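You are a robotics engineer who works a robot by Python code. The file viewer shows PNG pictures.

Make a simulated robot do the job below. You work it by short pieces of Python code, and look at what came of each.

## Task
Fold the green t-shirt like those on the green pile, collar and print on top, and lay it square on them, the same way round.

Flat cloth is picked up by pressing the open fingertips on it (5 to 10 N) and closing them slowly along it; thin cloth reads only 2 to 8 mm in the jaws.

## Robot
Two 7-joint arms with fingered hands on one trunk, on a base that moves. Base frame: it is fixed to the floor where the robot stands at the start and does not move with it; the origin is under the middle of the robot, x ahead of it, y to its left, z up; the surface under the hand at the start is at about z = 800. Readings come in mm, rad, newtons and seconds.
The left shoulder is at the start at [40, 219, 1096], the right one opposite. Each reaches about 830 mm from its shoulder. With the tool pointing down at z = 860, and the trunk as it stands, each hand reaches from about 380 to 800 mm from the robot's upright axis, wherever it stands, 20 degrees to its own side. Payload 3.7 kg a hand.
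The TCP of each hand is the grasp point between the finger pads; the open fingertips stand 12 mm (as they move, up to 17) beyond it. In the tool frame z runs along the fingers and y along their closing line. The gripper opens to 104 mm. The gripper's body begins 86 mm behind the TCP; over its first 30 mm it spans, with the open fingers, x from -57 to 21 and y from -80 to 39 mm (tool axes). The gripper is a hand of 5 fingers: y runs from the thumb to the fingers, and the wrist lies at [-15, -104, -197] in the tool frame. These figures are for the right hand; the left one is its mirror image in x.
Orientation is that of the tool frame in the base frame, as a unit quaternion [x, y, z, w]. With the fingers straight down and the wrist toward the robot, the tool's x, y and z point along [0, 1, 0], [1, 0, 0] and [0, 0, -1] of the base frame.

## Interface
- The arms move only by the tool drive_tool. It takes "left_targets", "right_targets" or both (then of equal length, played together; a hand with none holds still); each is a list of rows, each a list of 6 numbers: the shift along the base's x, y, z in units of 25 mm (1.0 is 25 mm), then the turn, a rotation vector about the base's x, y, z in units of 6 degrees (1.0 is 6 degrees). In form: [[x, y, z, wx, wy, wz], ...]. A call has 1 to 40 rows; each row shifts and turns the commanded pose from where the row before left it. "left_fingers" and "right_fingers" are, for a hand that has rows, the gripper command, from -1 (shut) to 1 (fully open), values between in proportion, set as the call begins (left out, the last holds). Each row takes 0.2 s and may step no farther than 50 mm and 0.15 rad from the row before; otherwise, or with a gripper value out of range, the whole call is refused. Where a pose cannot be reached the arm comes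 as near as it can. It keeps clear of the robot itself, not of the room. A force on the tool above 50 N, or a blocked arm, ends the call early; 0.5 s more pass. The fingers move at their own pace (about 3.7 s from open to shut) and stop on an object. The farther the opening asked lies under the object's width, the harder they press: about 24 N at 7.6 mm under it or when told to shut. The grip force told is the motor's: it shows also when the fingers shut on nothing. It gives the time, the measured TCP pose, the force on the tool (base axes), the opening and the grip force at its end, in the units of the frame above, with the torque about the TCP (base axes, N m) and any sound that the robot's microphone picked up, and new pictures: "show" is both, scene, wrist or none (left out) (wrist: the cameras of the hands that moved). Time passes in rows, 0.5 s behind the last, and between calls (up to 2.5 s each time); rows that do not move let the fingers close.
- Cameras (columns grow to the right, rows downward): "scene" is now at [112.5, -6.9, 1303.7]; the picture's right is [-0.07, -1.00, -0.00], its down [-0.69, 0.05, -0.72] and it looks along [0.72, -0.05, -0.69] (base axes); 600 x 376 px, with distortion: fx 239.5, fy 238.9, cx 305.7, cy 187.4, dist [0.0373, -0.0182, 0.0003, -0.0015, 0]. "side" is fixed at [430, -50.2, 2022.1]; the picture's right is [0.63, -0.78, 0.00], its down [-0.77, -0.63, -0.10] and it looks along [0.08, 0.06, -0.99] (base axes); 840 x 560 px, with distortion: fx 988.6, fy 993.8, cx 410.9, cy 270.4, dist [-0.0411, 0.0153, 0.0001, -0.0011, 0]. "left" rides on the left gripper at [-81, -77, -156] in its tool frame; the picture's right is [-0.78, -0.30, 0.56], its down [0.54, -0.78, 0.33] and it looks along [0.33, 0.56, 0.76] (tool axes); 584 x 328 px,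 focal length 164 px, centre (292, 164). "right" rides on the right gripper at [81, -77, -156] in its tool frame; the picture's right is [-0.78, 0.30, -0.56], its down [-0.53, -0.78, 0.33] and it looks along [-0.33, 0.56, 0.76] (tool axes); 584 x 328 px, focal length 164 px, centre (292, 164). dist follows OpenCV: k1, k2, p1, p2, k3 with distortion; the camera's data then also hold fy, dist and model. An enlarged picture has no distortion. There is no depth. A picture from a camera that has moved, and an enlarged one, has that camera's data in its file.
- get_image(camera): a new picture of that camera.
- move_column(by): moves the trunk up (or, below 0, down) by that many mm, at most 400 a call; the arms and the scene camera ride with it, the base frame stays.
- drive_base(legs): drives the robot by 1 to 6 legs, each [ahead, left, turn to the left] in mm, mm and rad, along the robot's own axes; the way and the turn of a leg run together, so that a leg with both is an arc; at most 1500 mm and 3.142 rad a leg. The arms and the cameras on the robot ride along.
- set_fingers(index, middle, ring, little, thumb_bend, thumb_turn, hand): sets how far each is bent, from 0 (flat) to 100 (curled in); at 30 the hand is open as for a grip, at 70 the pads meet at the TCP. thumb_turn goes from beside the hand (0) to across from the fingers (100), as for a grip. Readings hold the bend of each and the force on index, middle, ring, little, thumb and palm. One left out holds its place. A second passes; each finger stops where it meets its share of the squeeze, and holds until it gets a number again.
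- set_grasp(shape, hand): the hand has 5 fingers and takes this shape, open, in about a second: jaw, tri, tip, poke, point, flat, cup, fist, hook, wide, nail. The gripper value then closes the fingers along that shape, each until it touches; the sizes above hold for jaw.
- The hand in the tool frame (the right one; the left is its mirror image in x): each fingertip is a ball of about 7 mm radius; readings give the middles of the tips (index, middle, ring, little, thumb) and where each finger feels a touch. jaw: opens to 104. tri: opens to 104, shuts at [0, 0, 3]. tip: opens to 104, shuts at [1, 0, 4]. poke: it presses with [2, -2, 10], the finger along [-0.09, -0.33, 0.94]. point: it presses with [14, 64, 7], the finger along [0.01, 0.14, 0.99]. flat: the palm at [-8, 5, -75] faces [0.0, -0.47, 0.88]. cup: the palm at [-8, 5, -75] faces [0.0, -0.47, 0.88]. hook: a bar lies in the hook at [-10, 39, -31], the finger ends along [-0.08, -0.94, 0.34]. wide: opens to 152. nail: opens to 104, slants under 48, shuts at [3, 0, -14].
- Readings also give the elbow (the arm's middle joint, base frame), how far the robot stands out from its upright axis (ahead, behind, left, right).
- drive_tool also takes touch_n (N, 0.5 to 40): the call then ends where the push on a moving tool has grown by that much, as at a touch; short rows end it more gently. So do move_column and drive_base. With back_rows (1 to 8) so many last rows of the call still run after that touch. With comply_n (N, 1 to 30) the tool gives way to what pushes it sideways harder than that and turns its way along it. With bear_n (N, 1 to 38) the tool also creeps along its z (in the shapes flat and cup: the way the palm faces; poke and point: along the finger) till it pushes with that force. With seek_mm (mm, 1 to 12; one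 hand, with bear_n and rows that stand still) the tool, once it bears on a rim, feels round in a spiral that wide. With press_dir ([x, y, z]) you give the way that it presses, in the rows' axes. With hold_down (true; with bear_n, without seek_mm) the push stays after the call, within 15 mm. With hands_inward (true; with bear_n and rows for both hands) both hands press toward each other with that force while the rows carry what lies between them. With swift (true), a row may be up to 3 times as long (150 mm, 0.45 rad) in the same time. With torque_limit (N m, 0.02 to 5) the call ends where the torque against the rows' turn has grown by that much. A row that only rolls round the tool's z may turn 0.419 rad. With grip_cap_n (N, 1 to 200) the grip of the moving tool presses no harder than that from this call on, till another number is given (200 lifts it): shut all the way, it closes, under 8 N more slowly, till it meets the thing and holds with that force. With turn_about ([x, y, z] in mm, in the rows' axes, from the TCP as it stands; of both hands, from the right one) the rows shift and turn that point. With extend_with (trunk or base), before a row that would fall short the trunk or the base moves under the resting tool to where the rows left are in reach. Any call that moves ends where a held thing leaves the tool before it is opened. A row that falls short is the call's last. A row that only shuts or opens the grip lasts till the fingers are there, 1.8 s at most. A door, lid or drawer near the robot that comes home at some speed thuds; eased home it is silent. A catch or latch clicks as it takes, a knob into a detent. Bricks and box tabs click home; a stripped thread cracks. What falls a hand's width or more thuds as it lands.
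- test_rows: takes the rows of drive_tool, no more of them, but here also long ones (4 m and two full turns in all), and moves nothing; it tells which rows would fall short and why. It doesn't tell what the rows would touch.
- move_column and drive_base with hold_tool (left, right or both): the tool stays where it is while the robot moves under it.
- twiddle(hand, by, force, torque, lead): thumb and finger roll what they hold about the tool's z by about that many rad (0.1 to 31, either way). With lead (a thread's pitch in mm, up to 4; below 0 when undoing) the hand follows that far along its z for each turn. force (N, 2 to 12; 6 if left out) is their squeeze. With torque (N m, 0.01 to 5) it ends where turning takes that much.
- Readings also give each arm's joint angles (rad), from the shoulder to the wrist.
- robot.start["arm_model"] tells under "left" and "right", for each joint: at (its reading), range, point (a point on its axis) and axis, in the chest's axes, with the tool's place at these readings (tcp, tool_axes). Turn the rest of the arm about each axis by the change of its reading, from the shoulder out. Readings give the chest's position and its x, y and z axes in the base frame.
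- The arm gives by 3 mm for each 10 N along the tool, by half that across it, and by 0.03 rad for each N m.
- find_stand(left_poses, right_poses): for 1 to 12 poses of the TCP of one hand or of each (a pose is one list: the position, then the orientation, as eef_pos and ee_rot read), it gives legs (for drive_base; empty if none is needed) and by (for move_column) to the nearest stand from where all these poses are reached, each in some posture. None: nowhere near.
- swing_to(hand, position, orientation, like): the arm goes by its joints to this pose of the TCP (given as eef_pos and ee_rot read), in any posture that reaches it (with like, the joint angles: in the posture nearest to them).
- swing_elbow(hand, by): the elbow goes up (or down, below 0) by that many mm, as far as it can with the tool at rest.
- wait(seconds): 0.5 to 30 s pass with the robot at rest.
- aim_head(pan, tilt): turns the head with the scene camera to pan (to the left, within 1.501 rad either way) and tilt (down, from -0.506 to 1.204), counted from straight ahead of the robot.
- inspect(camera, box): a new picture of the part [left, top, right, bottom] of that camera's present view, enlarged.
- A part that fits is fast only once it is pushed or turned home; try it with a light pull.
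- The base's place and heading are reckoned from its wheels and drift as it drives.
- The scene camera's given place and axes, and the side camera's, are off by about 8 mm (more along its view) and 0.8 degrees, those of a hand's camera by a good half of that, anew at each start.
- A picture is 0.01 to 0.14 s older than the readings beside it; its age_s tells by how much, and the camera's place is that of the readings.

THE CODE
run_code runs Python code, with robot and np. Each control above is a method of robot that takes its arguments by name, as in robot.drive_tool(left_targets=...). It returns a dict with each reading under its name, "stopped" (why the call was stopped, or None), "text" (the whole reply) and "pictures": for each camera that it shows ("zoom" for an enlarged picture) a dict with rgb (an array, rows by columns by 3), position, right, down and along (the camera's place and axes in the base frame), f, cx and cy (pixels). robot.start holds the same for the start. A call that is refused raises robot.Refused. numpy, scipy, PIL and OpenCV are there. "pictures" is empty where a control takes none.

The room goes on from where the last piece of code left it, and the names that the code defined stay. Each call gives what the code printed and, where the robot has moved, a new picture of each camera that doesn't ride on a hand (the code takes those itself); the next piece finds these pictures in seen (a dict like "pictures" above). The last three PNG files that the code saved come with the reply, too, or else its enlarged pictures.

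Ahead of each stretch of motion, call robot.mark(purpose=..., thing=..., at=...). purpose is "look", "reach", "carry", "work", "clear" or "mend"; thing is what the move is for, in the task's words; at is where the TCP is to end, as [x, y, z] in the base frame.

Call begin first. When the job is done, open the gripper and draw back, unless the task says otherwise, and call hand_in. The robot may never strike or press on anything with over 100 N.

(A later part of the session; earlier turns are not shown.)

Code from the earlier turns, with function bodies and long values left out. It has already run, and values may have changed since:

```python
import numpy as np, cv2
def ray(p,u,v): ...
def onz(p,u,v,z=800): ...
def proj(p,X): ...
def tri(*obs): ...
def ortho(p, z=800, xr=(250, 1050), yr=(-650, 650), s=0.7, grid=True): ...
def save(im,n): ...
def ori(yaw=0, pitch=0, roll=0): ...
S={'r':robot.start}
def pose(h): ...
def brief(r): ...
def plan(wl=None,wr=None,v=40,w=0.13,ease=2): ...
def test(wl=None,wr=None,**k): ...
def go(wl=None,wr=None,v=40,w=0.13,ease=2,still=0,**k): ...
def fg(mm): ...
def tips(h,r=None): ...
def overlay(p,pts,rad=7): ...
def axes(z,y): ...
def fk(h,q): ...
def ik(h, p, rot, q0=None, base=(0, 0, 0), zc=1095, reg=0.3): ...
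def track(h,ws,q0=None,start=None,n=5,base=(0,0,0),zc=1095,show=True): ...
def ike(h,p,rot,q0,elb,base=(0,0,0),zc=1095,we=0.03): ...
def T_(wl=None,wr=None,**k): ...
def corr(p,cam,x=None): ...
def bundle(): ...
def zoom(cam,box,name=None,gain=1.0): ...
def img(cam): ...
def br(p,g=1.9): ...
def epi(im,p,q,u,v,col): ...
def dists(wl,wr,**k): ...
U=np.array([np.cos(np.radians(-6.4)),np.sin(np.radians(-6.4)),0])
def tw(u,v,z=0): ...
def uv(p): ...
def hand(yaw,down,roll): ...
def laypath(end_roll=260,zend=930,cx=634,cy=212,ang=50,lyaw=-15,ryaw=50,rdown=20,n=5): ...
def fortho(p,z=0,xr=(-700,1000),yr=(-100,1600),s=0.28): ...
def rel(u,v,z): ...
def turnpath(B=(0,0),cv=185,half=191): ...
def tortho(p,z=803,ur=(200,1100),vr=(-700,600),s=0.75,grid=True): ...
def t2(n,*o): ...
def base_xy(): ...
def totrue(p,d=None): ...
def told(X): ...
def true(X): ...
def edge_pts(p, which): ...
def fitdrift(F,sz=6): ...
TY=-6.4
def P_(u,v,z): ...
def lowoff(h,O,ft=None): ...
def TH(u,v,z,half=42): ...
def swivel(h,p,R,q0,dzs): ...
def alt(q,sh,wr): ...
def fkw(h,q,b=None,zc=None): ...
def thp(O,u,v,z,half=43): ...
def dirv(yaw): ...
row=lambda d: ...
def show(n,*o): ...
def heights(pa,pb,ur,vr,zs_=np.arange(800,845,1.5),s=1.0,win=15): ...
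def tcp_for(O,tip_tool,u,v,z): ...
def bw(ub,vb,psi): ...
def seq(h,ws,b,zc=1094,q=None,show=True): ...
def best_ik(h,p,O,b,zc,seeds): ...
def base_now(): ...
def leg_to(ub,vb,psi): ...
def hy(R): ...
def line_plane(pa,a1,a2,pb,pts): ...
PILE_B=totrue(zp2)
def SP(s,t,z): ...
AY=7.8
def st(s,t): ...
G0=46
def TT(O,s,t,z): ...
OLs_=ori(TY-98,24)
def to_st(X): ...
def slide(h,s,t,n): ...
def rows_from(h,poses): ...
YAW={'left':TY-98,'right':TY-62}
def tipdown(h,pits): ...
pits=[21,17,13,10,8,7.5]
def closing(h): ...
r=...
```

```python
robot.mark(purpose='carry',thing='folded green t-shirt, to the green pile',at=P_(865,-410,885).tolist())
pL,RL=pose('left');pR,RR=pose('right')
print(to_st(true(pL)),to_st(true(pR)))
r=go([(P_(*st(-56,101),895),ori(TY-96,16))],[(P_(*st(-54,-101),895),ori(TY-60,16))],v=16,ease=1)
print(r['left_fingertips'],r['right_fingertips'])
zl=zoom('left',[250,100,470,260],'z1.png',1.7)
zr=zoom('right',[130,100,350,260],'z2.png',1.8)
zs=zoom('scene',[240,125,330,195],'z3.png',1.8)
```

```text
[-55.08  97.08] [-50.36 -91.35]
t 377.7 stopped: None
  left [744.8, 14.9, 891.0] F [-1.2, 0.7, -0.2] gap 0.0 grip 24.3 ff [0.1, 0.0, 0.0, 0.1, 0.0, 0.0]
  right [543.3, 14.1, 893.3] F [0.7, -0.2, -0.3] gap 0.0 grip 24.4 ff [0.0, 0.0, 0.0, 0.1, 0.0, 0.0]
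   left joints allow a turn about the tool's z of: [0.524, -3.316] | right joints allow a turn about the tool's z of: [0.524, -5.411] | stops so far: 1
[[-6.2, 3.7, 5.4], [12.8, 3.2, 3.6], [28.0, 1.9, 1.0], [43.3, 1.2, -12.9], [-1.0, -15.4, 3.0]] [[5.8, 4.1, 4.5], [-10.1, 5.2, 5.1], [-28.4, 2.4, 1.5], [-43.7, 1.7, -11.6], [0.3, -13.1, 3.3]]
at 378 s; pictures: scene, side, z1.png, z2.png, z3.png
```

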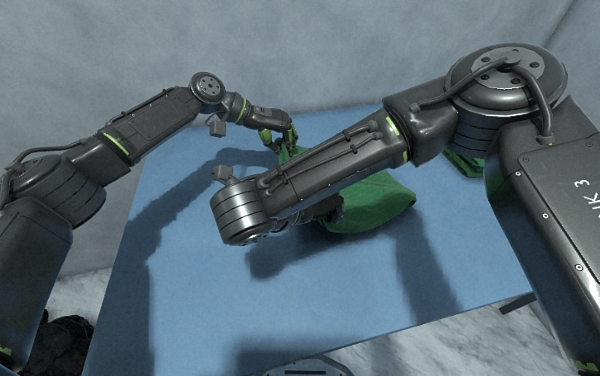

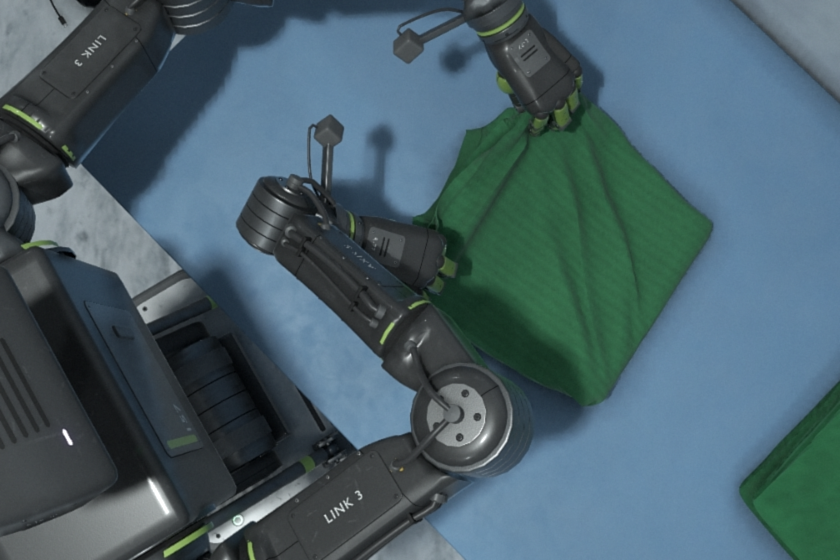

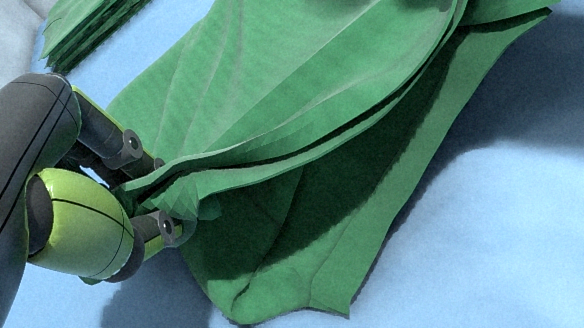

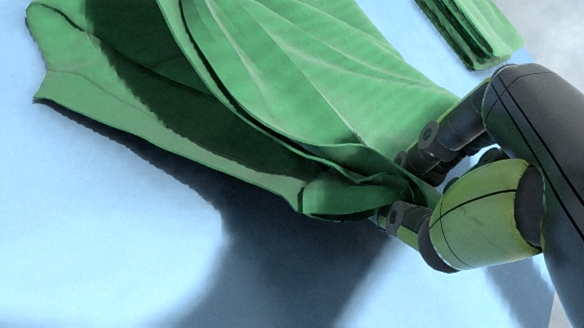

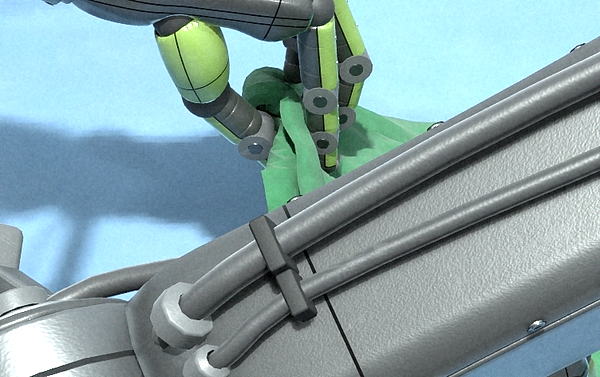

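```python
Tl=totrue(zl)
for n,px,z_ in [('neck far',(350,317),805),('collar base',(308,308),805),('edge',(275,316),805),('corner',(240,323),808),('side',(195,280),808),('neck near',(552,10),870)]:
    print(n,to_st(onz(Tl,*px,z_)).round())
ps=img('side');print(to_st(onz(ps,467,130,805)).round())
print([to_st(true(x)).round() for x in tips('left')])
zd=zoom('side',[440,90,600,200],'z1.png',1.8)
```

```text
neck far [17. 61.]
collar base [ 2. 77.]
edge [-4. 95.]
corner [-10. 116.]
side [-50. 131.]
neck near [-13. -85.]
[ 9. 61.]
[array([-58.,  94.]), array([-62., 113.]), array([-63., 128.]), array([-62., 144.]), array([-41., 103.])]
at 378 s; pictures: z1.png
```

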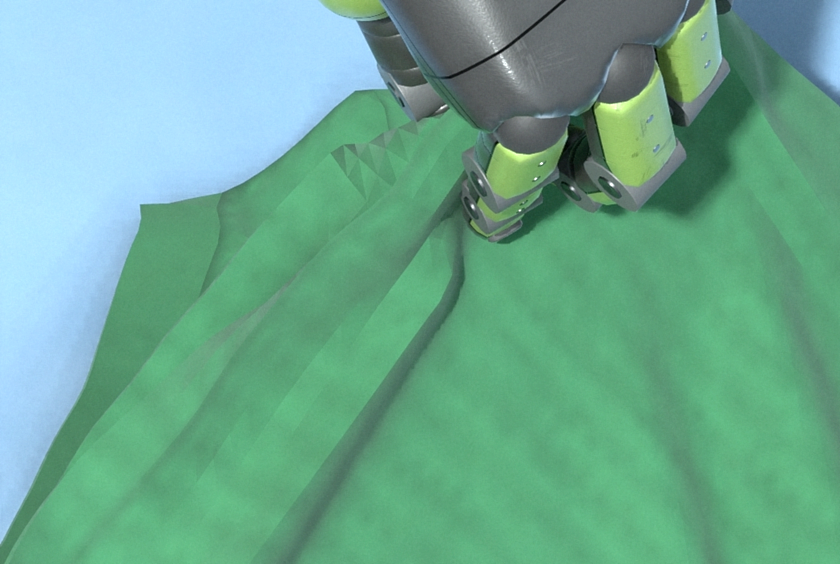

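```python
robot.mark(purpose='mend',thing='far shoulder of the folded green t-shirt, missed by the left hand',at=P_(*st(-46,85),818).tolist())
r=go([(P_(*st(-60,88),850),ori(YAW['left'],12)),(P_(*st(-61,86),824),ori(YAW['left'],8))],None,v=14,ease=1)
p,R=pose('left');y=hy(R)
ps_=[(p-y*2.9*k+[0,0,0.6*k],ori(YAW['left'],8)) for k in range(1,9)]
ps_+=[(p-y*30+[0,0,10],ori(YAW['left'],14)),(p-y*38+[0,0,13],ori(YAW['left'],20)),(TT(OLs_,12,97,820),OLs_)]
r=brief(robot.drive_tool(left_targets=rows_from('left',ps_),left_fingers=fg(G0+2)))
print([(to_st(true(x)).round(),x[2].round()) for x in tips('left')])
zl=zoom('left',[250,130,400,240],'z1.png',1.8)
zs=zoom('scene',[240,135,310,190],'z3.png',1.8)
zr=zoom('right',[120,85,230,160],'z2.png',1.8)
```

```text
t 379.8 stopped: None
  left [729.7, 7.6, 825.3] F [-0.5, 1.2, 1.8] gap 0.0 grip 24.2 ff [0.0, 0.0, 0.0, 0.1, 0.0, 0.1]
  right [543.2, 14.1, 893.1] F [0.3, -0.2, -0.7] gap 0.0 grip 24.2 ff [0.1, 0.1, 0.1, 0.0, 0.0, 0.1]
   left joints allow a turn about the tool's z of: [0.524, -2.967] | stops so far: 1
t 382.6 stopped: None
  left [734.0, 56.4, 833.5] F [-0.5, 1.5, -0.1] gap 48.5 grip 0.0 ff [0.1, 0.0, 0.0, 0.0, 0.1, 0.0]
  right [543.2, 14.1, 893.1] F [-0.1, -0.4, -0.6] gap 0.0 grip 23.6 ff [0.1, 0.1, 0.0, 0.0, 0.0, 0.0]
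   left joints allow a turn about the tool's z of: [0.873, -0.698] | stops so far: 1
[(array([-41.,  77.]), np.float64(841.0)), (array([-45.,  94.]), np.float64(842.0)), (array([-48., 110.]), np.float64(847.0)), (array([-49., 126.]), np.float64(858.0)), (array([14., 97.]), np.float64(817.0))]
at 383 s; pictures: scene, side, z1.png, z3.png, z2.png
```

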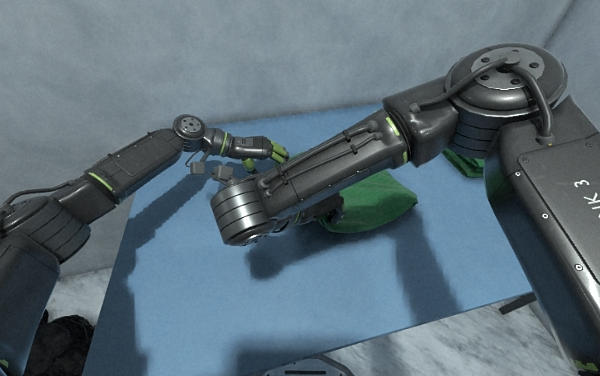

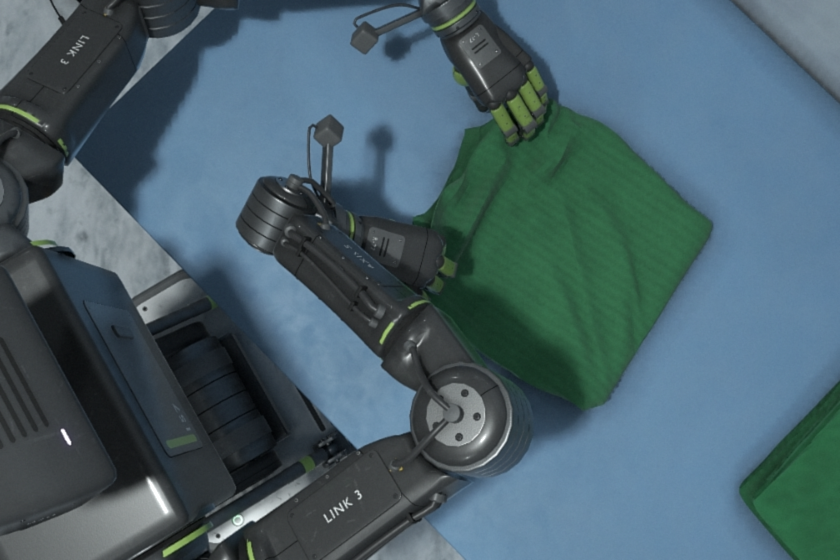

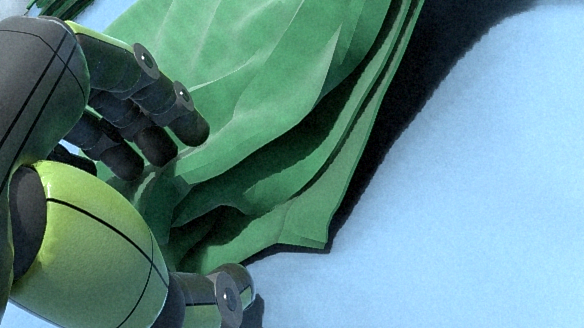

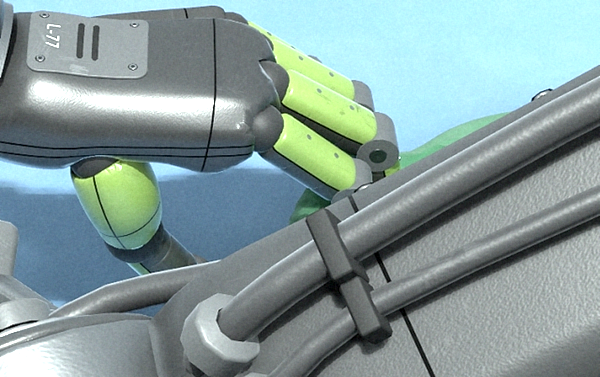

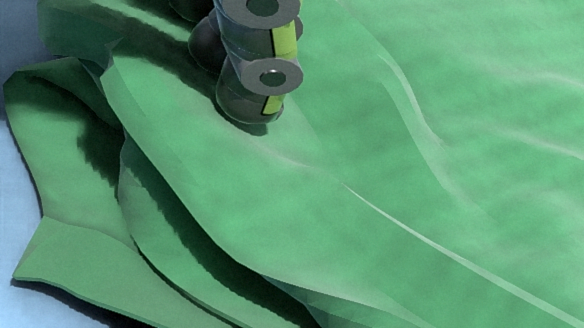

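```python
p,R=pose('left')
r=go([(p-[0,0,9],R)],None,v=3,ease=0,touch_n=2)
r=brief(robot.drive_tool(left_targets=[[0]*6]*2+slide('left',0,93,4),bear_n=3.5,press_dir=[0,0,-1]))
zl=zoom('left',[250,130,400,240],'z1.png',1.8)
r=brief(robot.drive_tool(left_targets=tipdown('left',[21,17,13,10,8.5,8])+[[0]*6]*3,bear_n=7,press_dir=[0,0,-1]))
print([(to_st(true(x)).round(),x[2].round(1)) for x in tips('left')])
zl=zoom('left',[250,130,400,240],'z2.png',1.8)
zr=zoom('right',[105,85,215,160],'z3.png',1.8)
```

```text
t 383.8 stopped: stopped in row 3 (left hand): the force on the tool changed by as much as was asked; the commanded pose now lies on the row's line, as far along as the tool got
  left [734.0, 55.9, 827.6] F [-0.5, 1.3, 1.0] gap 48.5 grip 0.2 ff [0.1, 0.1, 0.0, 0.0, 0.5, 0.0]
  right [543.3, 14.1, 893.0] F [0.0, -0.2, -0.6] gap 0.0 grip 24.0 ff [0.0, 0.1, 0.0, 0.0, 0.1, 0.1]
   left joints allow a turn about the tool's z of: [0.873, -0.698] | stops so far: 1 | stopped in row 3 (left hand): the force on the tool changed by as much as was asked; the commanded pose now lies on the row's line, as far along as the tool got
t 385.4 stopped: None
  left [730.3, 43.2, 827.4] F [-0.3, 2.2, 3.2] gap 48.3 grip 0.0 ff [0.0, 0.0, 0.0, 0.0, 3.1, 0.1]
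  right [543.2, 14.1, 893.1] F [-0.1, -0.2, -0.7] gap 0.0 grip 24.3 ff [0.0, 0.0, 0.0, 0.1, 0.0, 0.1]
   left joints allow a turn about the tool's z of: [0.698, -0.524] | stops so far: 1
t 387.7 stopped: None
  left [728.8, 38.5, 818.5] F [-0.2, -0.6, 6.3] gap 48.3 grip 0.0 ff [0.0, 0.1, 0.0, 0.0, 4.5, 0.0]
  right [543.0, 14.0, 893.2] F [0.1, -0.3, -0.6] gap 0.0 grip 23.7 ff [0.0, 0.1, 0.0, 0.1, 0.0, 0.1]
   left joints allow a turn about the tool's z of: [0.698, -3.316] | stops so far: 1
[(array([-60.,  71.]), np.float64(817.9)), (array([-64.,  88.]), np.float64(818.7)), (array([-69., 103.]), np.float64(823.4)), (array([-73., 118.]), np.float64(835.1)), (array([-1., 93.]), np.float64(810.5))]
at 388 s; pictures: scene, side, z1.png, z2.png, z3.png
```

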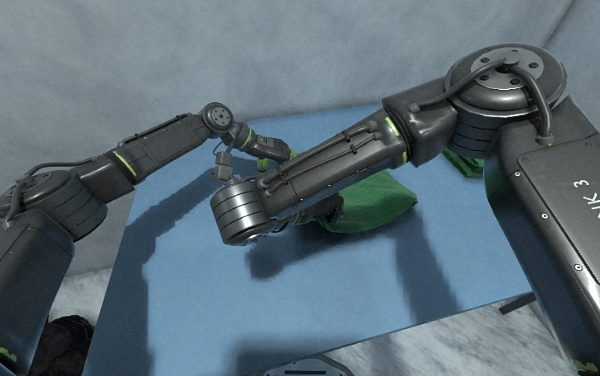

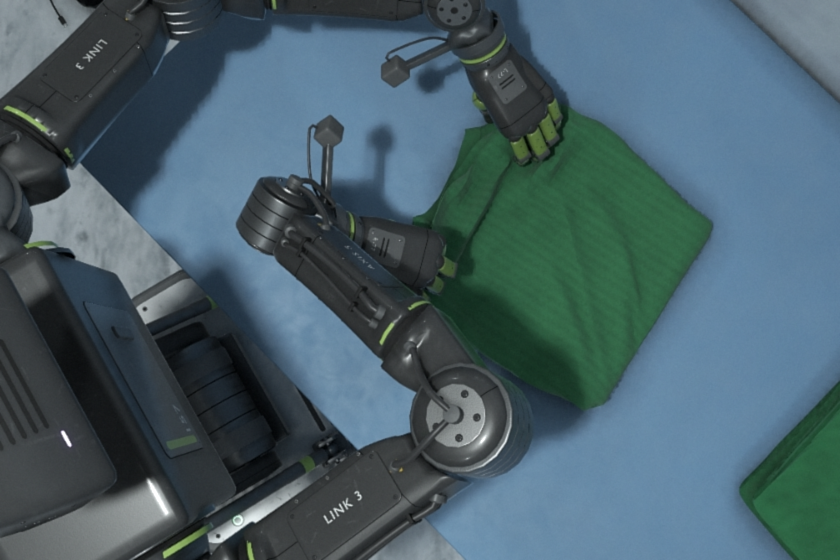

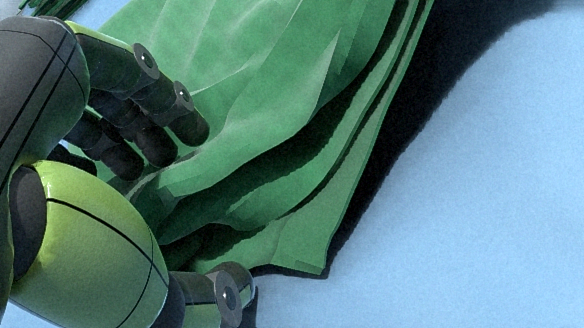

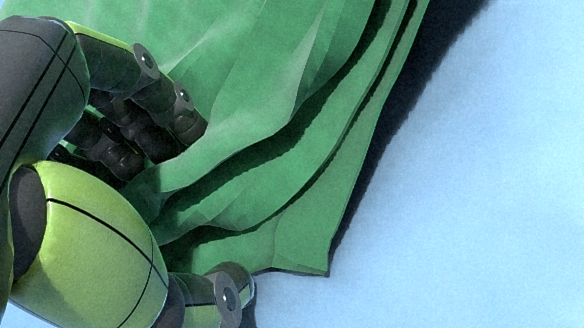

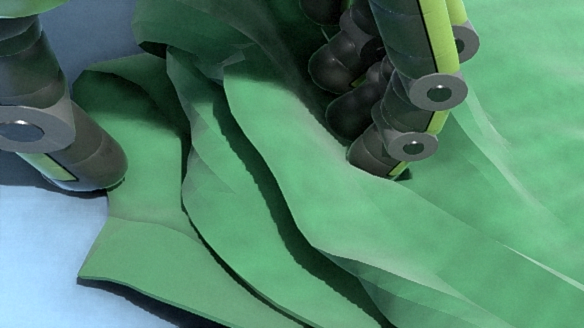

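```python
p,R=pose('left');y=hy(R)
ps_=[(p+y*2.3*(k+1),ori(YAW['left'],pt)) for k,pt in enumerate([8.7,9.6,10.7,12,14,16.5,19,20])]
r=brief(robot.drive_tool(left_targets=rows_from('left',ps_)+[[0]*6]*3,left_fingers=-1,bear_n=8,press_dir=[0,0,-1]))
print(r['left_fingertips'],to_st(true(pose('left')[0])))
zr=zoom('right',[105,85,215,160],'z3.png',1.8)
robot.mark(purpose='carry',thing='folded green t-shirt, to the green pile',at=P_(865,-410,885).tolist())
r=go([(P_(*st(-52,92),893),ori(TY-96,16))],None,v=16,ease=1)
print(r['left_fingertips'])
zl=zoom('left',[250,100,470,260],'z1.png',1.7)
zr=zoom('right',[110,80,350,260],'z2.png',1.8)
```

```text
t 390.4 stopped: None
  left [722.8, 20.8, 822.5] F [-1.3, 1.2, 4.2] gap 0.0 grip 24.0 ff [0.0, 0.0, 0.0, 0.0, 0.1, 0.0]
  right [543.0, 14.1, 893.3] F [0.0, -0.1, -0.6] gap 0.0 grip 23.5 ff [0.0, 0.0, 0.1, 0.0, 0.0, 0.0]
   left joints allow a turn about the tool's z of: [0.698, -0.524] | stops so far: 1
[[-5.9, -0.9, 3.0], [12.1, -0.3, 4.1], [28.1, 0.5, 1.1], [42.6, 1.8, -12.5], [-1.4, -19.1, 2.7]] [-48.9  79. ]
t 392.3 stopped: None
  left [737.6, 18.8, 890.5] F [-1.1, 0.5, -0.5] gap 0.0 grip 24.1 ff [0.0, 0.1, 0.0, 0.0, 0.0, 0.1]
  right [543.3, 14.1, 893.3] F [0.0, 0.2, -0.3] gap 0.0 grip 23.7 ff [0.0, 0.0, 0.0, 0.0, 0.0, 0.0]
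   left joints allow a turn about the tool's z of: [0.698, -3.316] | stops so far: 1
[[-6.6, 0.0, 3.0], [12.8, 0.3, 3.5], [28.1, 0.5, 1.1], [42.6, 1.8, -12.5], [-1.2, -17.4, 1.5]]
at 393 s; pictures: scene, side, z3.png, z1.png, z2.png
```

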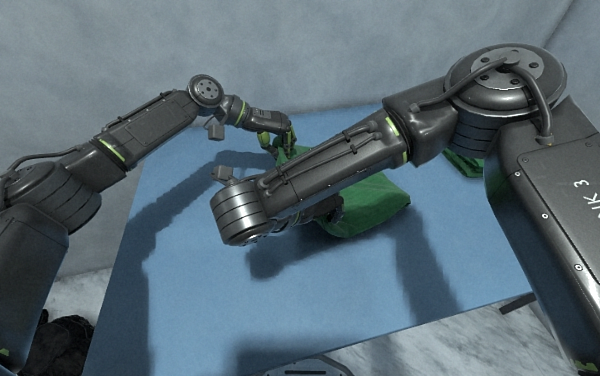

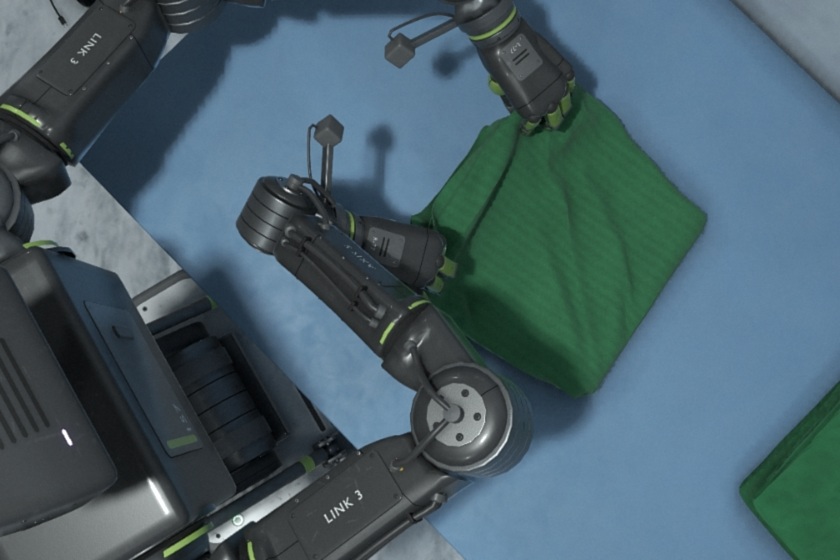

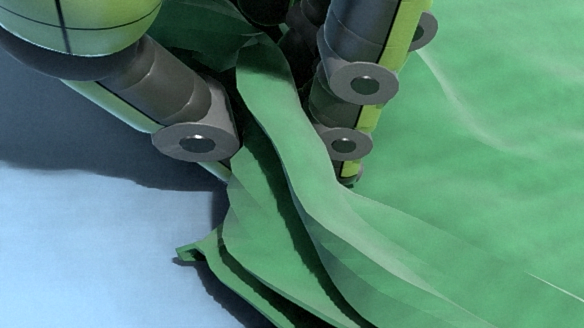

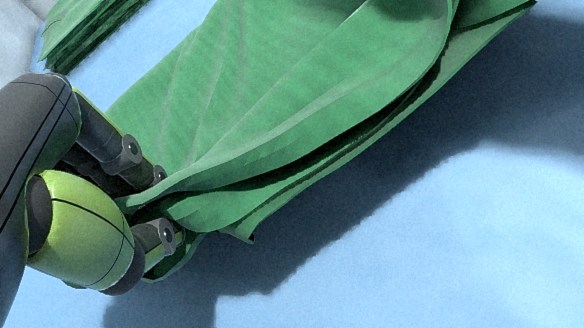

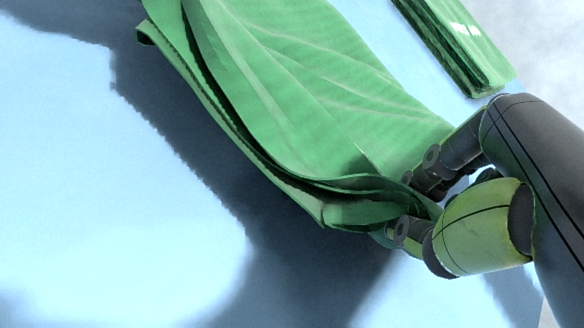

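```python
pc=totrue(img('scene'))
zw=zoom('scene',[470,0,600,130],'z1.png',1.4)
def on_u(p,px,py,u_):
    o,d=ray(p,px,py);t=(u_-o@U)/(d@U);return uv(o+t*d)
for u_ in (1060,1100): print('corner (stand A view)',on_u(PILE_B,828/1.6,70/1.6,u_).round(),on_u(PILE_B,868/1.6,10/1.6,u_).round())
def pair(mu,mv,z,rot,pit,half=96.5,pitR=None):
    # rot: turn so far (0..82.2)
    a=np.radians(AY+rot);l=np.array([np.cos(a),np.sin(a)])
    L=np.array([mu,mv])+half*l;R=np.array([mu,mv])-half*l
    return (P_(*L,z),ori(TY-96+rot,pit)),(P_(*R,z),ori(TY-60+rot,pit if pitR is None else pitR))
W=[pair(638,70,1000,0,14),pair(642,40,1100,4,14),pair(640,50,1170,25,15),pair(630,90,1195,52,16),pair(620,130,1195,74,18)]
wl=[w[0] for w in W];wr=[w[1] for w in W]
t=T_(wl,wr,v=25,w=0.08)
b=bw(*base_now())
tr=lambda ws:[(*uv(true(p)),O) for p,O in ws]
seq('left',[(*uv(true(pose('left')[0])),pose('left')[1])]+tr(wl),b);seq('right',[(*uv(true(pose('right')[0])),pose('right')[1])]+tr(wr),b);
```

```text
corner (stand A view) [1060. -980.  740.] [1060. -994.  787.]
corner (stand A view) [ 1100. -1018.   713.] [ 1100. -1033.   762.]
27 27 every row is in reach
   l (np.float64(728.8287581423884), np.float64(119.27429192887834), np.float64(890.5)) [ 1.32  0.47 -1.23  1.08  2.02 -1.1  -1.03] e 0 elb [ 541.  467. 1030.]
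   l (np.float64(733.6071666054943), np.float64(83.09655273991035), np.float64(1000.0)) [ 1.55  0.33 -1.23  0.91  2.03 -1.24 -0.9 ] e 0 elb [ 552.  420. 1096.]
   l (np.float64(736.4607030155028), np.float64(59.73386900273279), np.float64(1100.0)) [ 1.75  0.2  -1.22  0.7   2.04 -1.34 -0.8 ] e 0 elb [ 544.  379. 1159.]
   l (np.float64(721.1146772373337), np.float64(102.27484229228438), np.float64(1170.0)) [ 1.89  0.44 -1.3   1.14  1.88 -1.17 -0.22] e 0 elb [ 533.  459. 1194.]
   l (np.float64(678.5414248498178), np.float64(173.40251838853246), np.float64(1195.0)) [ 2.09  0.69 -1.42  1.63  1.57 -1.2   0.53] e 0 elb [ 495.  541. 1224.]
   l (np.float64(633.7636921025818), np.float64(225.5134062826016), np.float64(1195.0)) [ 2.24  0.79 -1.48  1.93  1.39 -1.44  1.06] e 0 elb [ 466.  572. 1244.]
   r (np.float64(536.839633865466), np.float64(89.02935583404722), np.float64(893.3)) [ 1.85 -0.06 -1.94  1.87  1.32 -1.96  2.64] e 0 elb [ 431.  -51. 1175.]
   r (np.float64(542.3928333945058), np.float64(56.90344726008963), np.float64(1000.0)) [ 2.09  0.11 -1.81  1.91  1.46 -1.96  2.43] e 0 elb [ 391.  -96. 1248.]
   r (np.float64(547.5392969844976), np.float64(20.266130997267258), np.float64(1100.0)) [ 2.27  0.27 -1.74  1.86  1.5  -1.96  2.11] e 0 elb [ 341. -135. 1294.]
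   r (np.float64(558.8853227626664), np.float64(-2.2748422922843967), np.float64(1170.0)) [ 2.35  0.48 -1.64  1.88  1.41 -1.77  1.63] e 0 elb [ 295. -188. 1299.]
   r (np.float64(581.4585751501824), np.float64(6.597481611467485), np.float64(1195.0)) [ 2.28  0.63 -1.53  1.86  1.41 -1.45  1.16] e 0 elb [ 280. -227. 1271.]
   r (np.float64(606.2363078974181), np.float64(34.48659371739839), np.float64(1195.0)) [ 2.15  0.66 -1.45  1.78  1.5  -1.19  0.77] e 0 elb [ 293. -239. 1241.]
at 393 s; pictures: scene, side, z1.png
```

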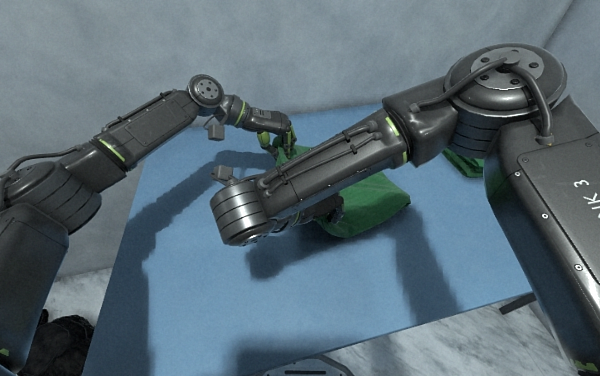

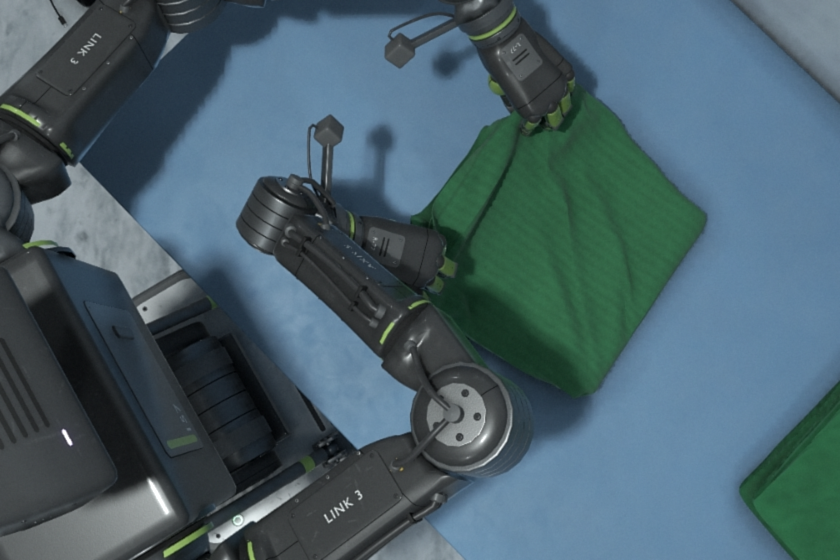

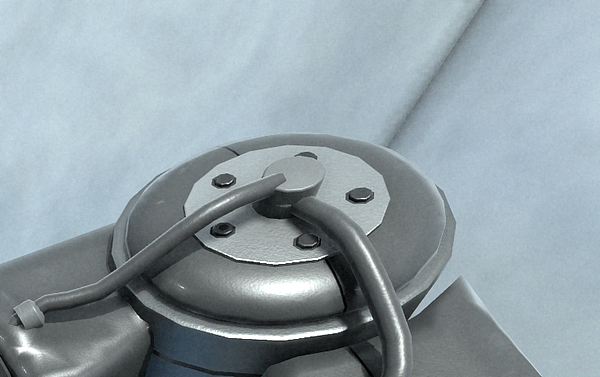

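```python
o1,d1=ray(totrue(zw),390,140);_,d2=ray(totrue(zw),483,0);n=np.cross(d1,d2)
for px in [(828/1.6,70/1.6),(868/1.6,10/1.6)]:
    ob,db=ray(PILE_B,*px);print('wall corner',uv(ob+((o1-ob)@n)/(db@n)*db).round())
r=go(wl,wr,v=24,w=0.075,ease=3)
print(r['left_fingertips'],r['right_fingertips'],r['stands out'],r['chest position'])
pc=img('scene');save(cv2.resize(br(pc,1.5),None,fx=1.8,fy=1.8,interpolation=cv2.INTER_CUBIC),'scene.png')
pl=img('left'); save(cv2.resize(br(pl,1.5),None,fx=1.6,fy=1.6,interpolation=cv2.INTER_CUBIC),'l.png')
pr_=img('right'); save(cv2.resize(br(pr_,1.5),None,fx=1.6,fy=1.6,interpolation=cv2.INTER_CUBIC),'r.png')
```

```text
wall corner [1066. -986.  736.]
wall corner [ 1094. -1027.   766.]
t 399.2 stopped: None
  left [657.0, 136.4, 1195.1] F [-0.4, 0.3, -0.4] gap 0.0 grip 23.9 ff [0.0, 0.0, 0.1, 0.0, 0.0, 0.0]
  right [604.2, -49.5, 1194.6] F [0.2, -0.1, -1.2] gap 0.0 grip 23.8 ff [0.1, 0.0, 0.0, 0.0, 0.0, 0.1]
   left joints allow a turn about the tool's z of: [2.618, -2.443] | right joints allow a turn about the tool's z of: [2.618, -2.094] | stops so far: 1
[[-6.6, 0.0, 3.0], [12.8, 0.3, 3.5], [28.1, 0.5, 1.1], [42.6, 1.8, -12.5], [1.0, -18.5, 2.3]] [[6.1, 5.4, 4.9], [-10.2, 4.5, 5.2], [-27.3, 0.0, 0.4], [-43.7, 1.7, -11.6], [3.1, -12.0, 3.0]] [530.0, 380.0, 490.0, 470.0] [171.5, 184.9, 1094.4]
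at 401 s; pictures: scene, side, scene.png, l.png, r.png
```

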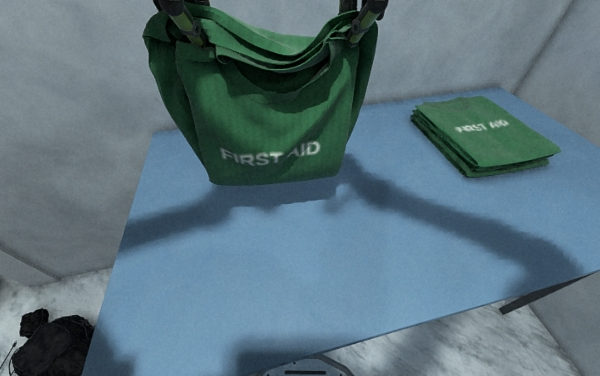

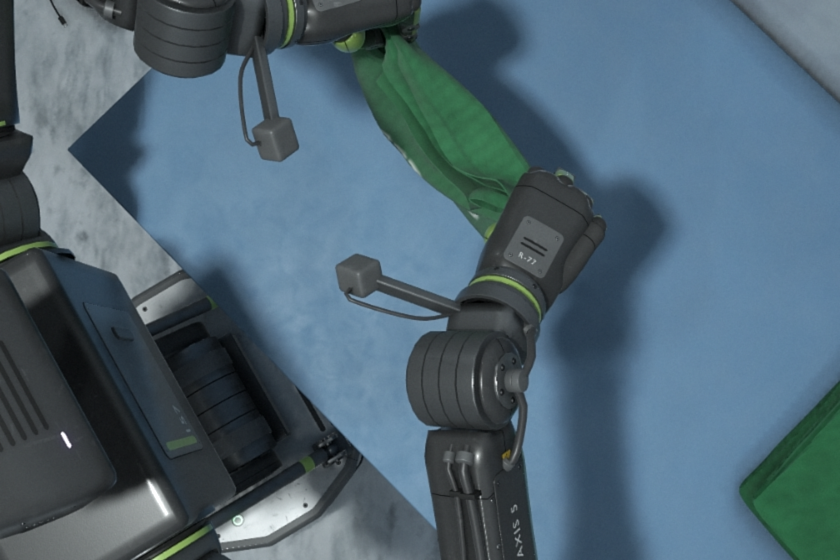

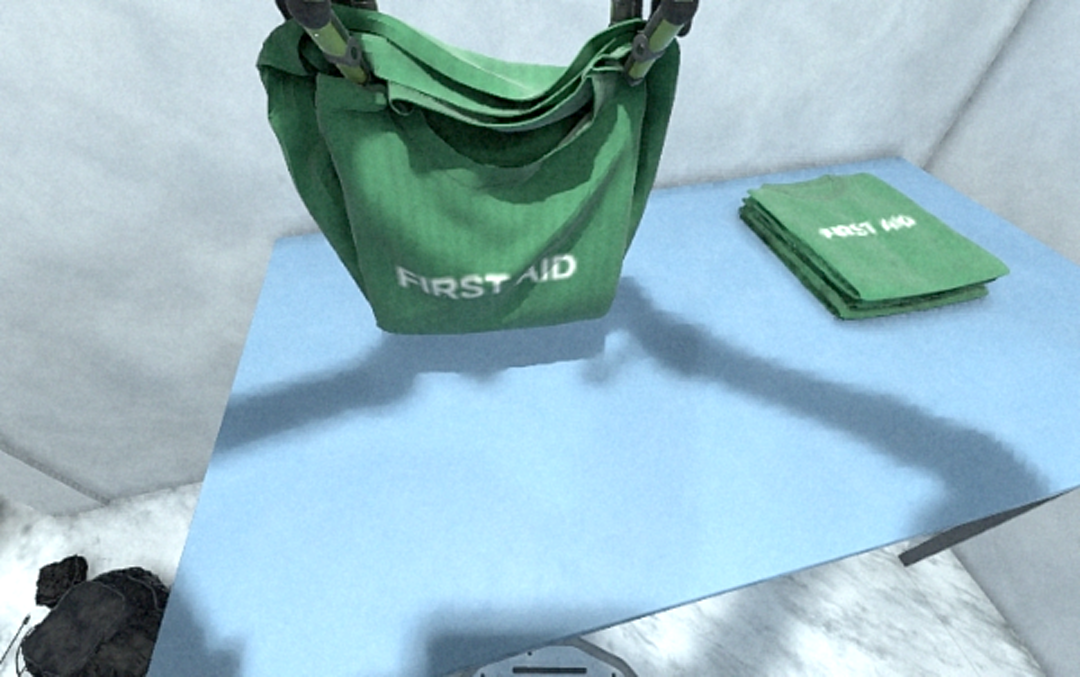

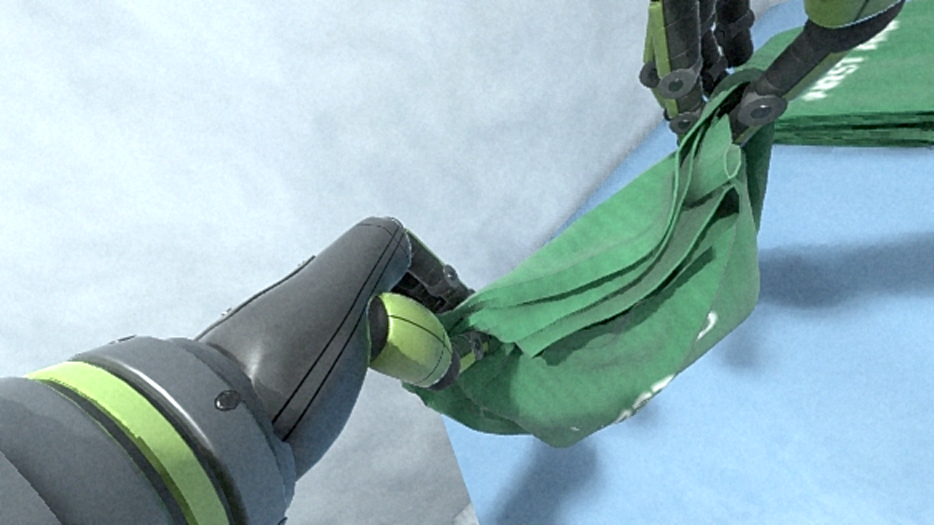

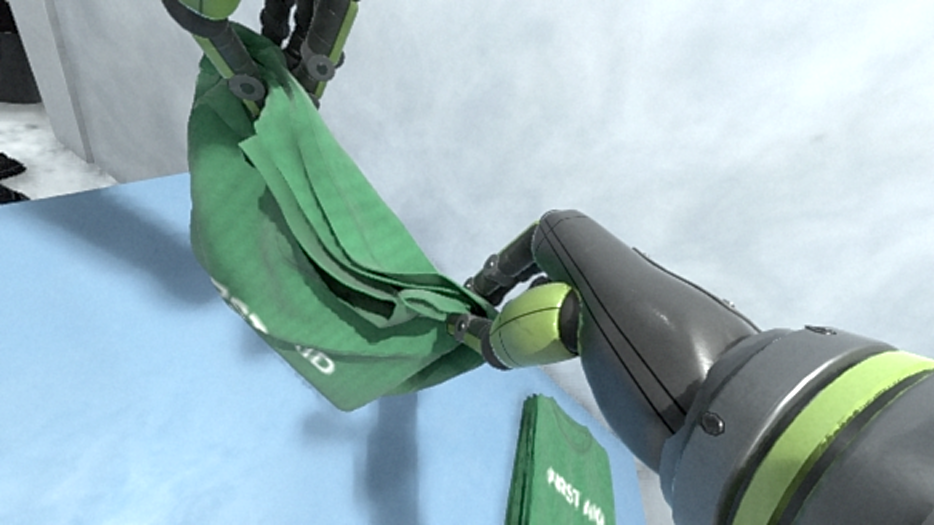

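```python
zs=zoom('scene',[125,0,265,110],'z1.png',2.0)
zs2=zoom('scene',[130,0,400,200],'z2.png',1.9)
zr=zoom('right',[95,0,235,170],'z3.png',1.8)
```

```text
at 405 s; pictures: z1.png, z2.png, z3.png
```

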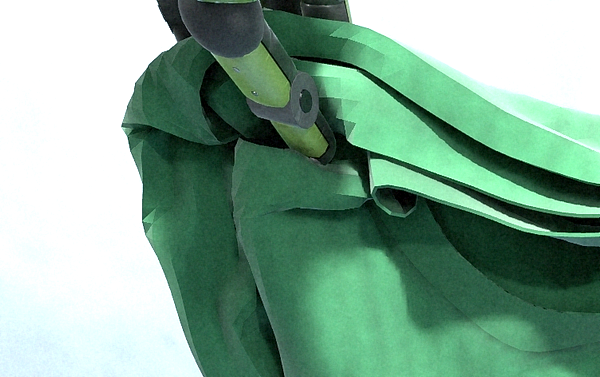

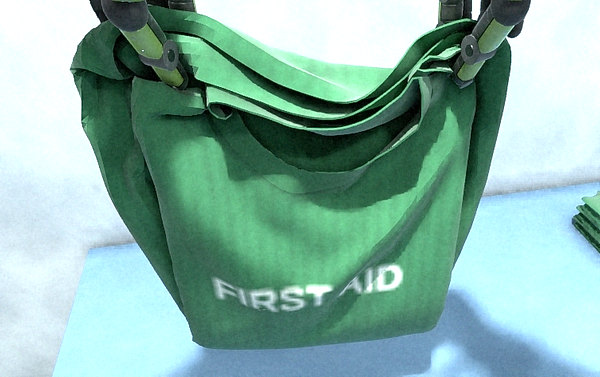

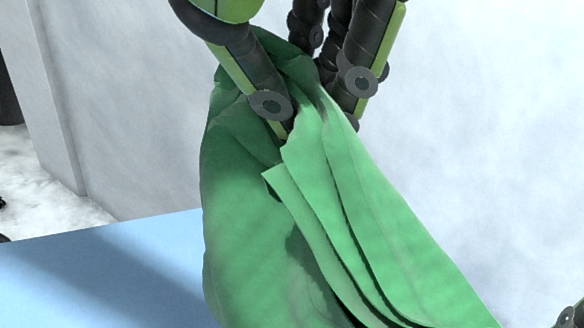

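```python
def front(p,off=0,s=1.5):
    a,b_=pose('left')[0],pose('right')[0];m=(a+b_)/2;l=(a-b_);l[2]=0;l/=np.linalg.norm(l);nrm=np.array([l[1],-l[0],0])
    W,H=int(440*s),int(420*s);x,y=np.meshgrid(np.arange(W),np.arange(H))
    X=m+off*nrm+np.outer(220-x.ravel()/s,l)+np.outer(60-y.ravel()/s,[0,0,1])
    q=proj(p,X).astype(np.float32);im=cv2.remap(np.ascontiguousarray(br(p,1.6)),q[:,0].reshape(H,W),q[:,1].reshape(H,W),cv2.INTER_CUBIC)
    g=im.copy()
    for t in range(-200,201,50): cv2.line(g,(int((220-t)*s),0),(int((220-t)*s),H),(255,255,0),1)
    for z in range(-350,51,50): cv2.line(g,(0,int((60-z)*s)),(W,int((60-z)*s)),(255,255,0),1)
    im=cv2.addWeighted(im,.75,g,.25,0)
    for t in range(-200,201,50): cv2.putText(im,str(t),(int((220-t)*s)+2,12),0,.4,(255,0,0),1)
    for z in range(-350,51,50): cv2.putText(im,str(z),(2,int((60-z)*s)-2),0,.4,(255,0,0),1)
    return im
save(np.hstack([front(zs2,-15,1.3),front(zs2,15,1.3)]),'o.png')
pr_=img('right');pl=img('left');pc=img('scene')
def showT(n,*o):
    X,e=tri(*o);print(n,uv(true(X)).round(1),np.round(e,1))
showT('A of AID',(pc,530/1.8,275/1.8),(pl,662/1.6,385/1.6))
showT('D',(pc,567/1.8,267/1.8),(pr_,322/1.6,362/1.6),(pl,712/1.6,322/1.6))
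showT('bottom right',(pc,608/1.8,315/1.8),(pr_,348/1.6,410/1.6))
print(uv(true(pose('left')[0])),uv(true(pose('right')[0])))
```

```text
A of AID [ 576.1  139.1 1019.7] [17.9 17.9]
D [ 589.4   82.2 1014.3] [2.9 5.4 2.7]
bottom right [615.1  15.6 902.6] [0.2 0.2]
[ 633.44  225.24 1195.1 ] [ 605.58   34.   1194.6 ]
at 408 s; pictures: o.png
```

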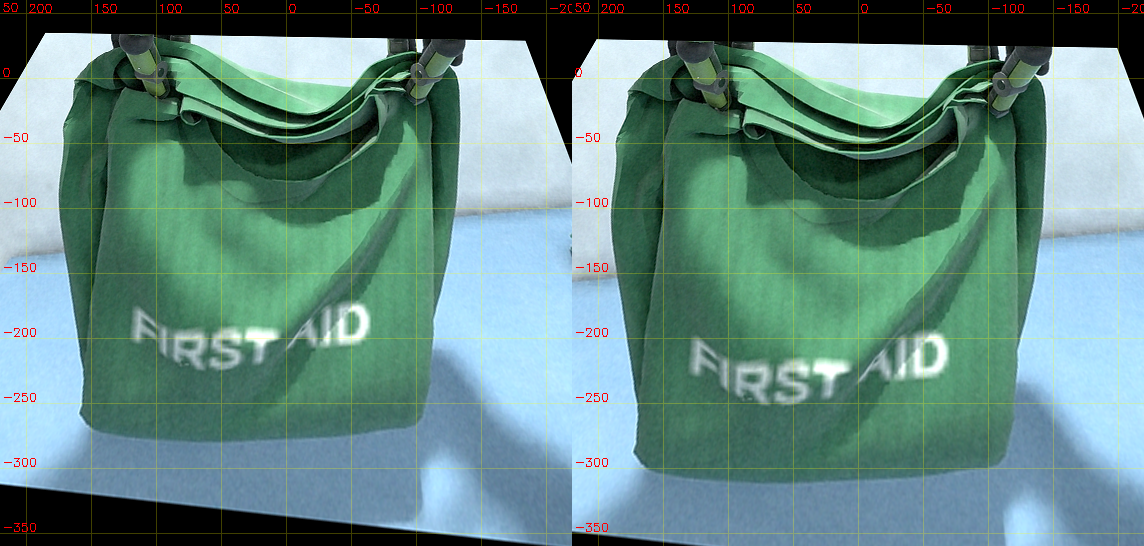

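```python
zl=zoom('left',[225,205,365,290],'z1.png',2.2)
zl2=zoom('left',[400,20,520,200],'z2.png',1.9)
zr=zoom('right',[230,170,350,270],'z3.png',2.2)
```

```text
at 410 s; pictures: z1.png, z2.png, z3.png
```

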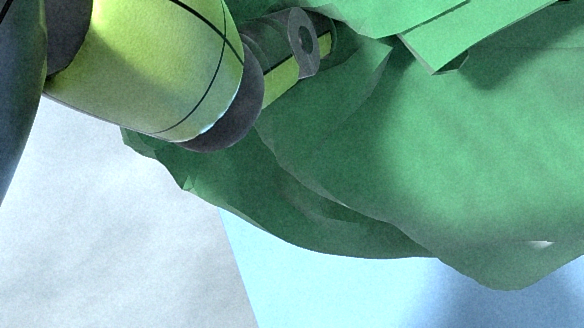

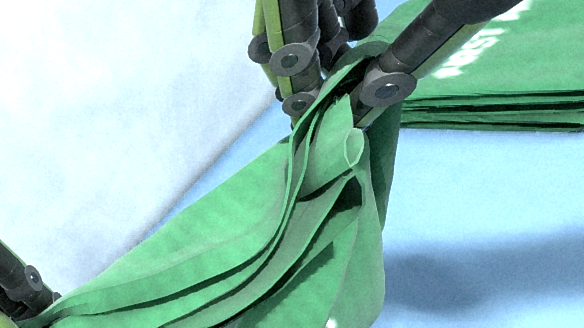

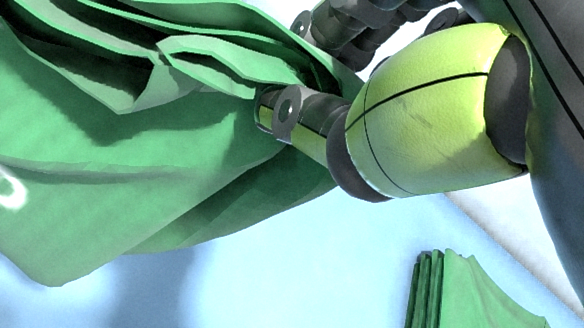

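```python
a,b_=pose('left')[0],pose('right')[0];m=(a+b_)/2;l=(a-b_);l[2]=0;l/=np.linalg.norm(l);nrm=np.array([l[1],-l[0],0])
def showH(n,*o):
    X,e=tri(*o);d=X-m;print(n,'t %.0f depth %.0f z %.0f'%(d@l,d@nrm,d[2]),np.round(e,1))
showH('kink1',(zs,122,124),(zl,122,141))
showH('kink2',(zs,143,221),(zl,184,189))
showH('shoulder corner',(zs,238,140),(zl,255,128))
showH('neck left',(zs,372,190),(zl,432,72))
showH('bottom right',(pc,608/1.8,315/1.8),(pr_,348/1.6,410/1.6))
showH('bottom left',(pc,378/1.8,325/1.8),(zl,505,289))
```

```text
kink1 t 165 depth -12 z -1 [1.4 1.4]
kink2 t 172 depth -15 z -34 [1.1 1.1]
shoulder corner t 118 depth -39 z 0 [2. 2.]
neck left t 75 depth -47 z -15 [1.4 1.4]
bottom right t -113 depth 12 z -292 [0.2 0.2]
bottom left t 157 depth -17 z -255 [0.6 0.6]
at 410 s; pictures: none, as the robot has not moved
```

```python
u0,v0,p0=base_now();tgt=(148,-395,-10)
dpsi=tgt[2]-p0
rel=np.array([612-tgt[0],-515-tgt[1]]);a=-np.radians(dpsi);rel=np.array([[np.cos(a),-np.sin(a)],[np.sin(a),np.cos(a)]])@rel
W=pair(u0+rel[0],v0+rel[1],1210,82.2-dpsi,18,half=99)
print(u0+rel[0],v0+rel[1],82.2-dpsi)
t=T_([W[0]],[W[1]],v=15,w=0.05)
r=go([W[0]],[W[1]],v=15,w=0.05)
print(r['stands out'])
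if r['stands out'][3]<545:
    r=brief(robot.drive_base(legs=[leg_to(*tgt)]))
    print(base_now(),r['stands out'],r['left_fingertips'][4],r['right_fingertips'][4])
    pc=img('scene');save(cv2.resize(br(pc,1.5),None,fx=1.8,fy=1.8,interpolation=cv2.INTER_CUBIC),'scene.png')
    pl=img('left'); save(cv2.resize(br(pl,1.5),None,fx=1.6,fy=1.6,interpolation=cv2.INTER_CUBIC),'l.png')
    pr_=img('right'); save(cv2.resize(br(pr_,1.5),None,fx=1.6,fy=1.6,interpolation=cv2.INTER_CUBIC),'r.png')
```

```text
597.5207846017254 55.555613680973465 77.93712272281199
8 8 every row is in reach
t 412.4 stopped: None
  left [618.8, 70.1, 1210.3] F [-0.1, 0.5, -0.9] gap 0.0 grip 24.0 ff [0.1, 0.0, 0.0, 0.0, 0.1, 0.1]
  right [579.4, -124.0, 1210.6] F [0.3, 0.3, -1.2] gap 0.0 grip 24.0 ff [0.0, 0.0, 0.0, 0.0, 0.0, 0.1]
   left joints allow a turn about the tool's z of: [2.618, -2.094] | right joints allow a turn about the tool's z of: [2.618, -1.745] | stops so far: 1
[540.0, 380.0, 420.0, 510.0]
t 416.2 stopped: None
  left [550.3, -499.4, 1210.4] F [-0.5, 0.0, -0.5] gap 0.0 grip 24.6 ff [0.0, 0.1, 0.0, 0.0, 0.0, 0.0]
  right [522.4, -695.0, 1210.8] F [0.3, 0.5, -1.4] gap 0.0 grip 23.5 ff [0.0, 0.0, 0.0, 0.1, 0.0, 0.0]
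   stops so far: 1
(np.float64(138.0262686029555), np.float64(-393.480344765164), np.float64(-10.366764270298413)) [530.0, 380.0, 420.0, 510.0] [1.0, -18.5, 2.3] [4.6, -11.9, 3.3]
at 417 s; pictures: scene, side, scene.png, l.png, r.png
```

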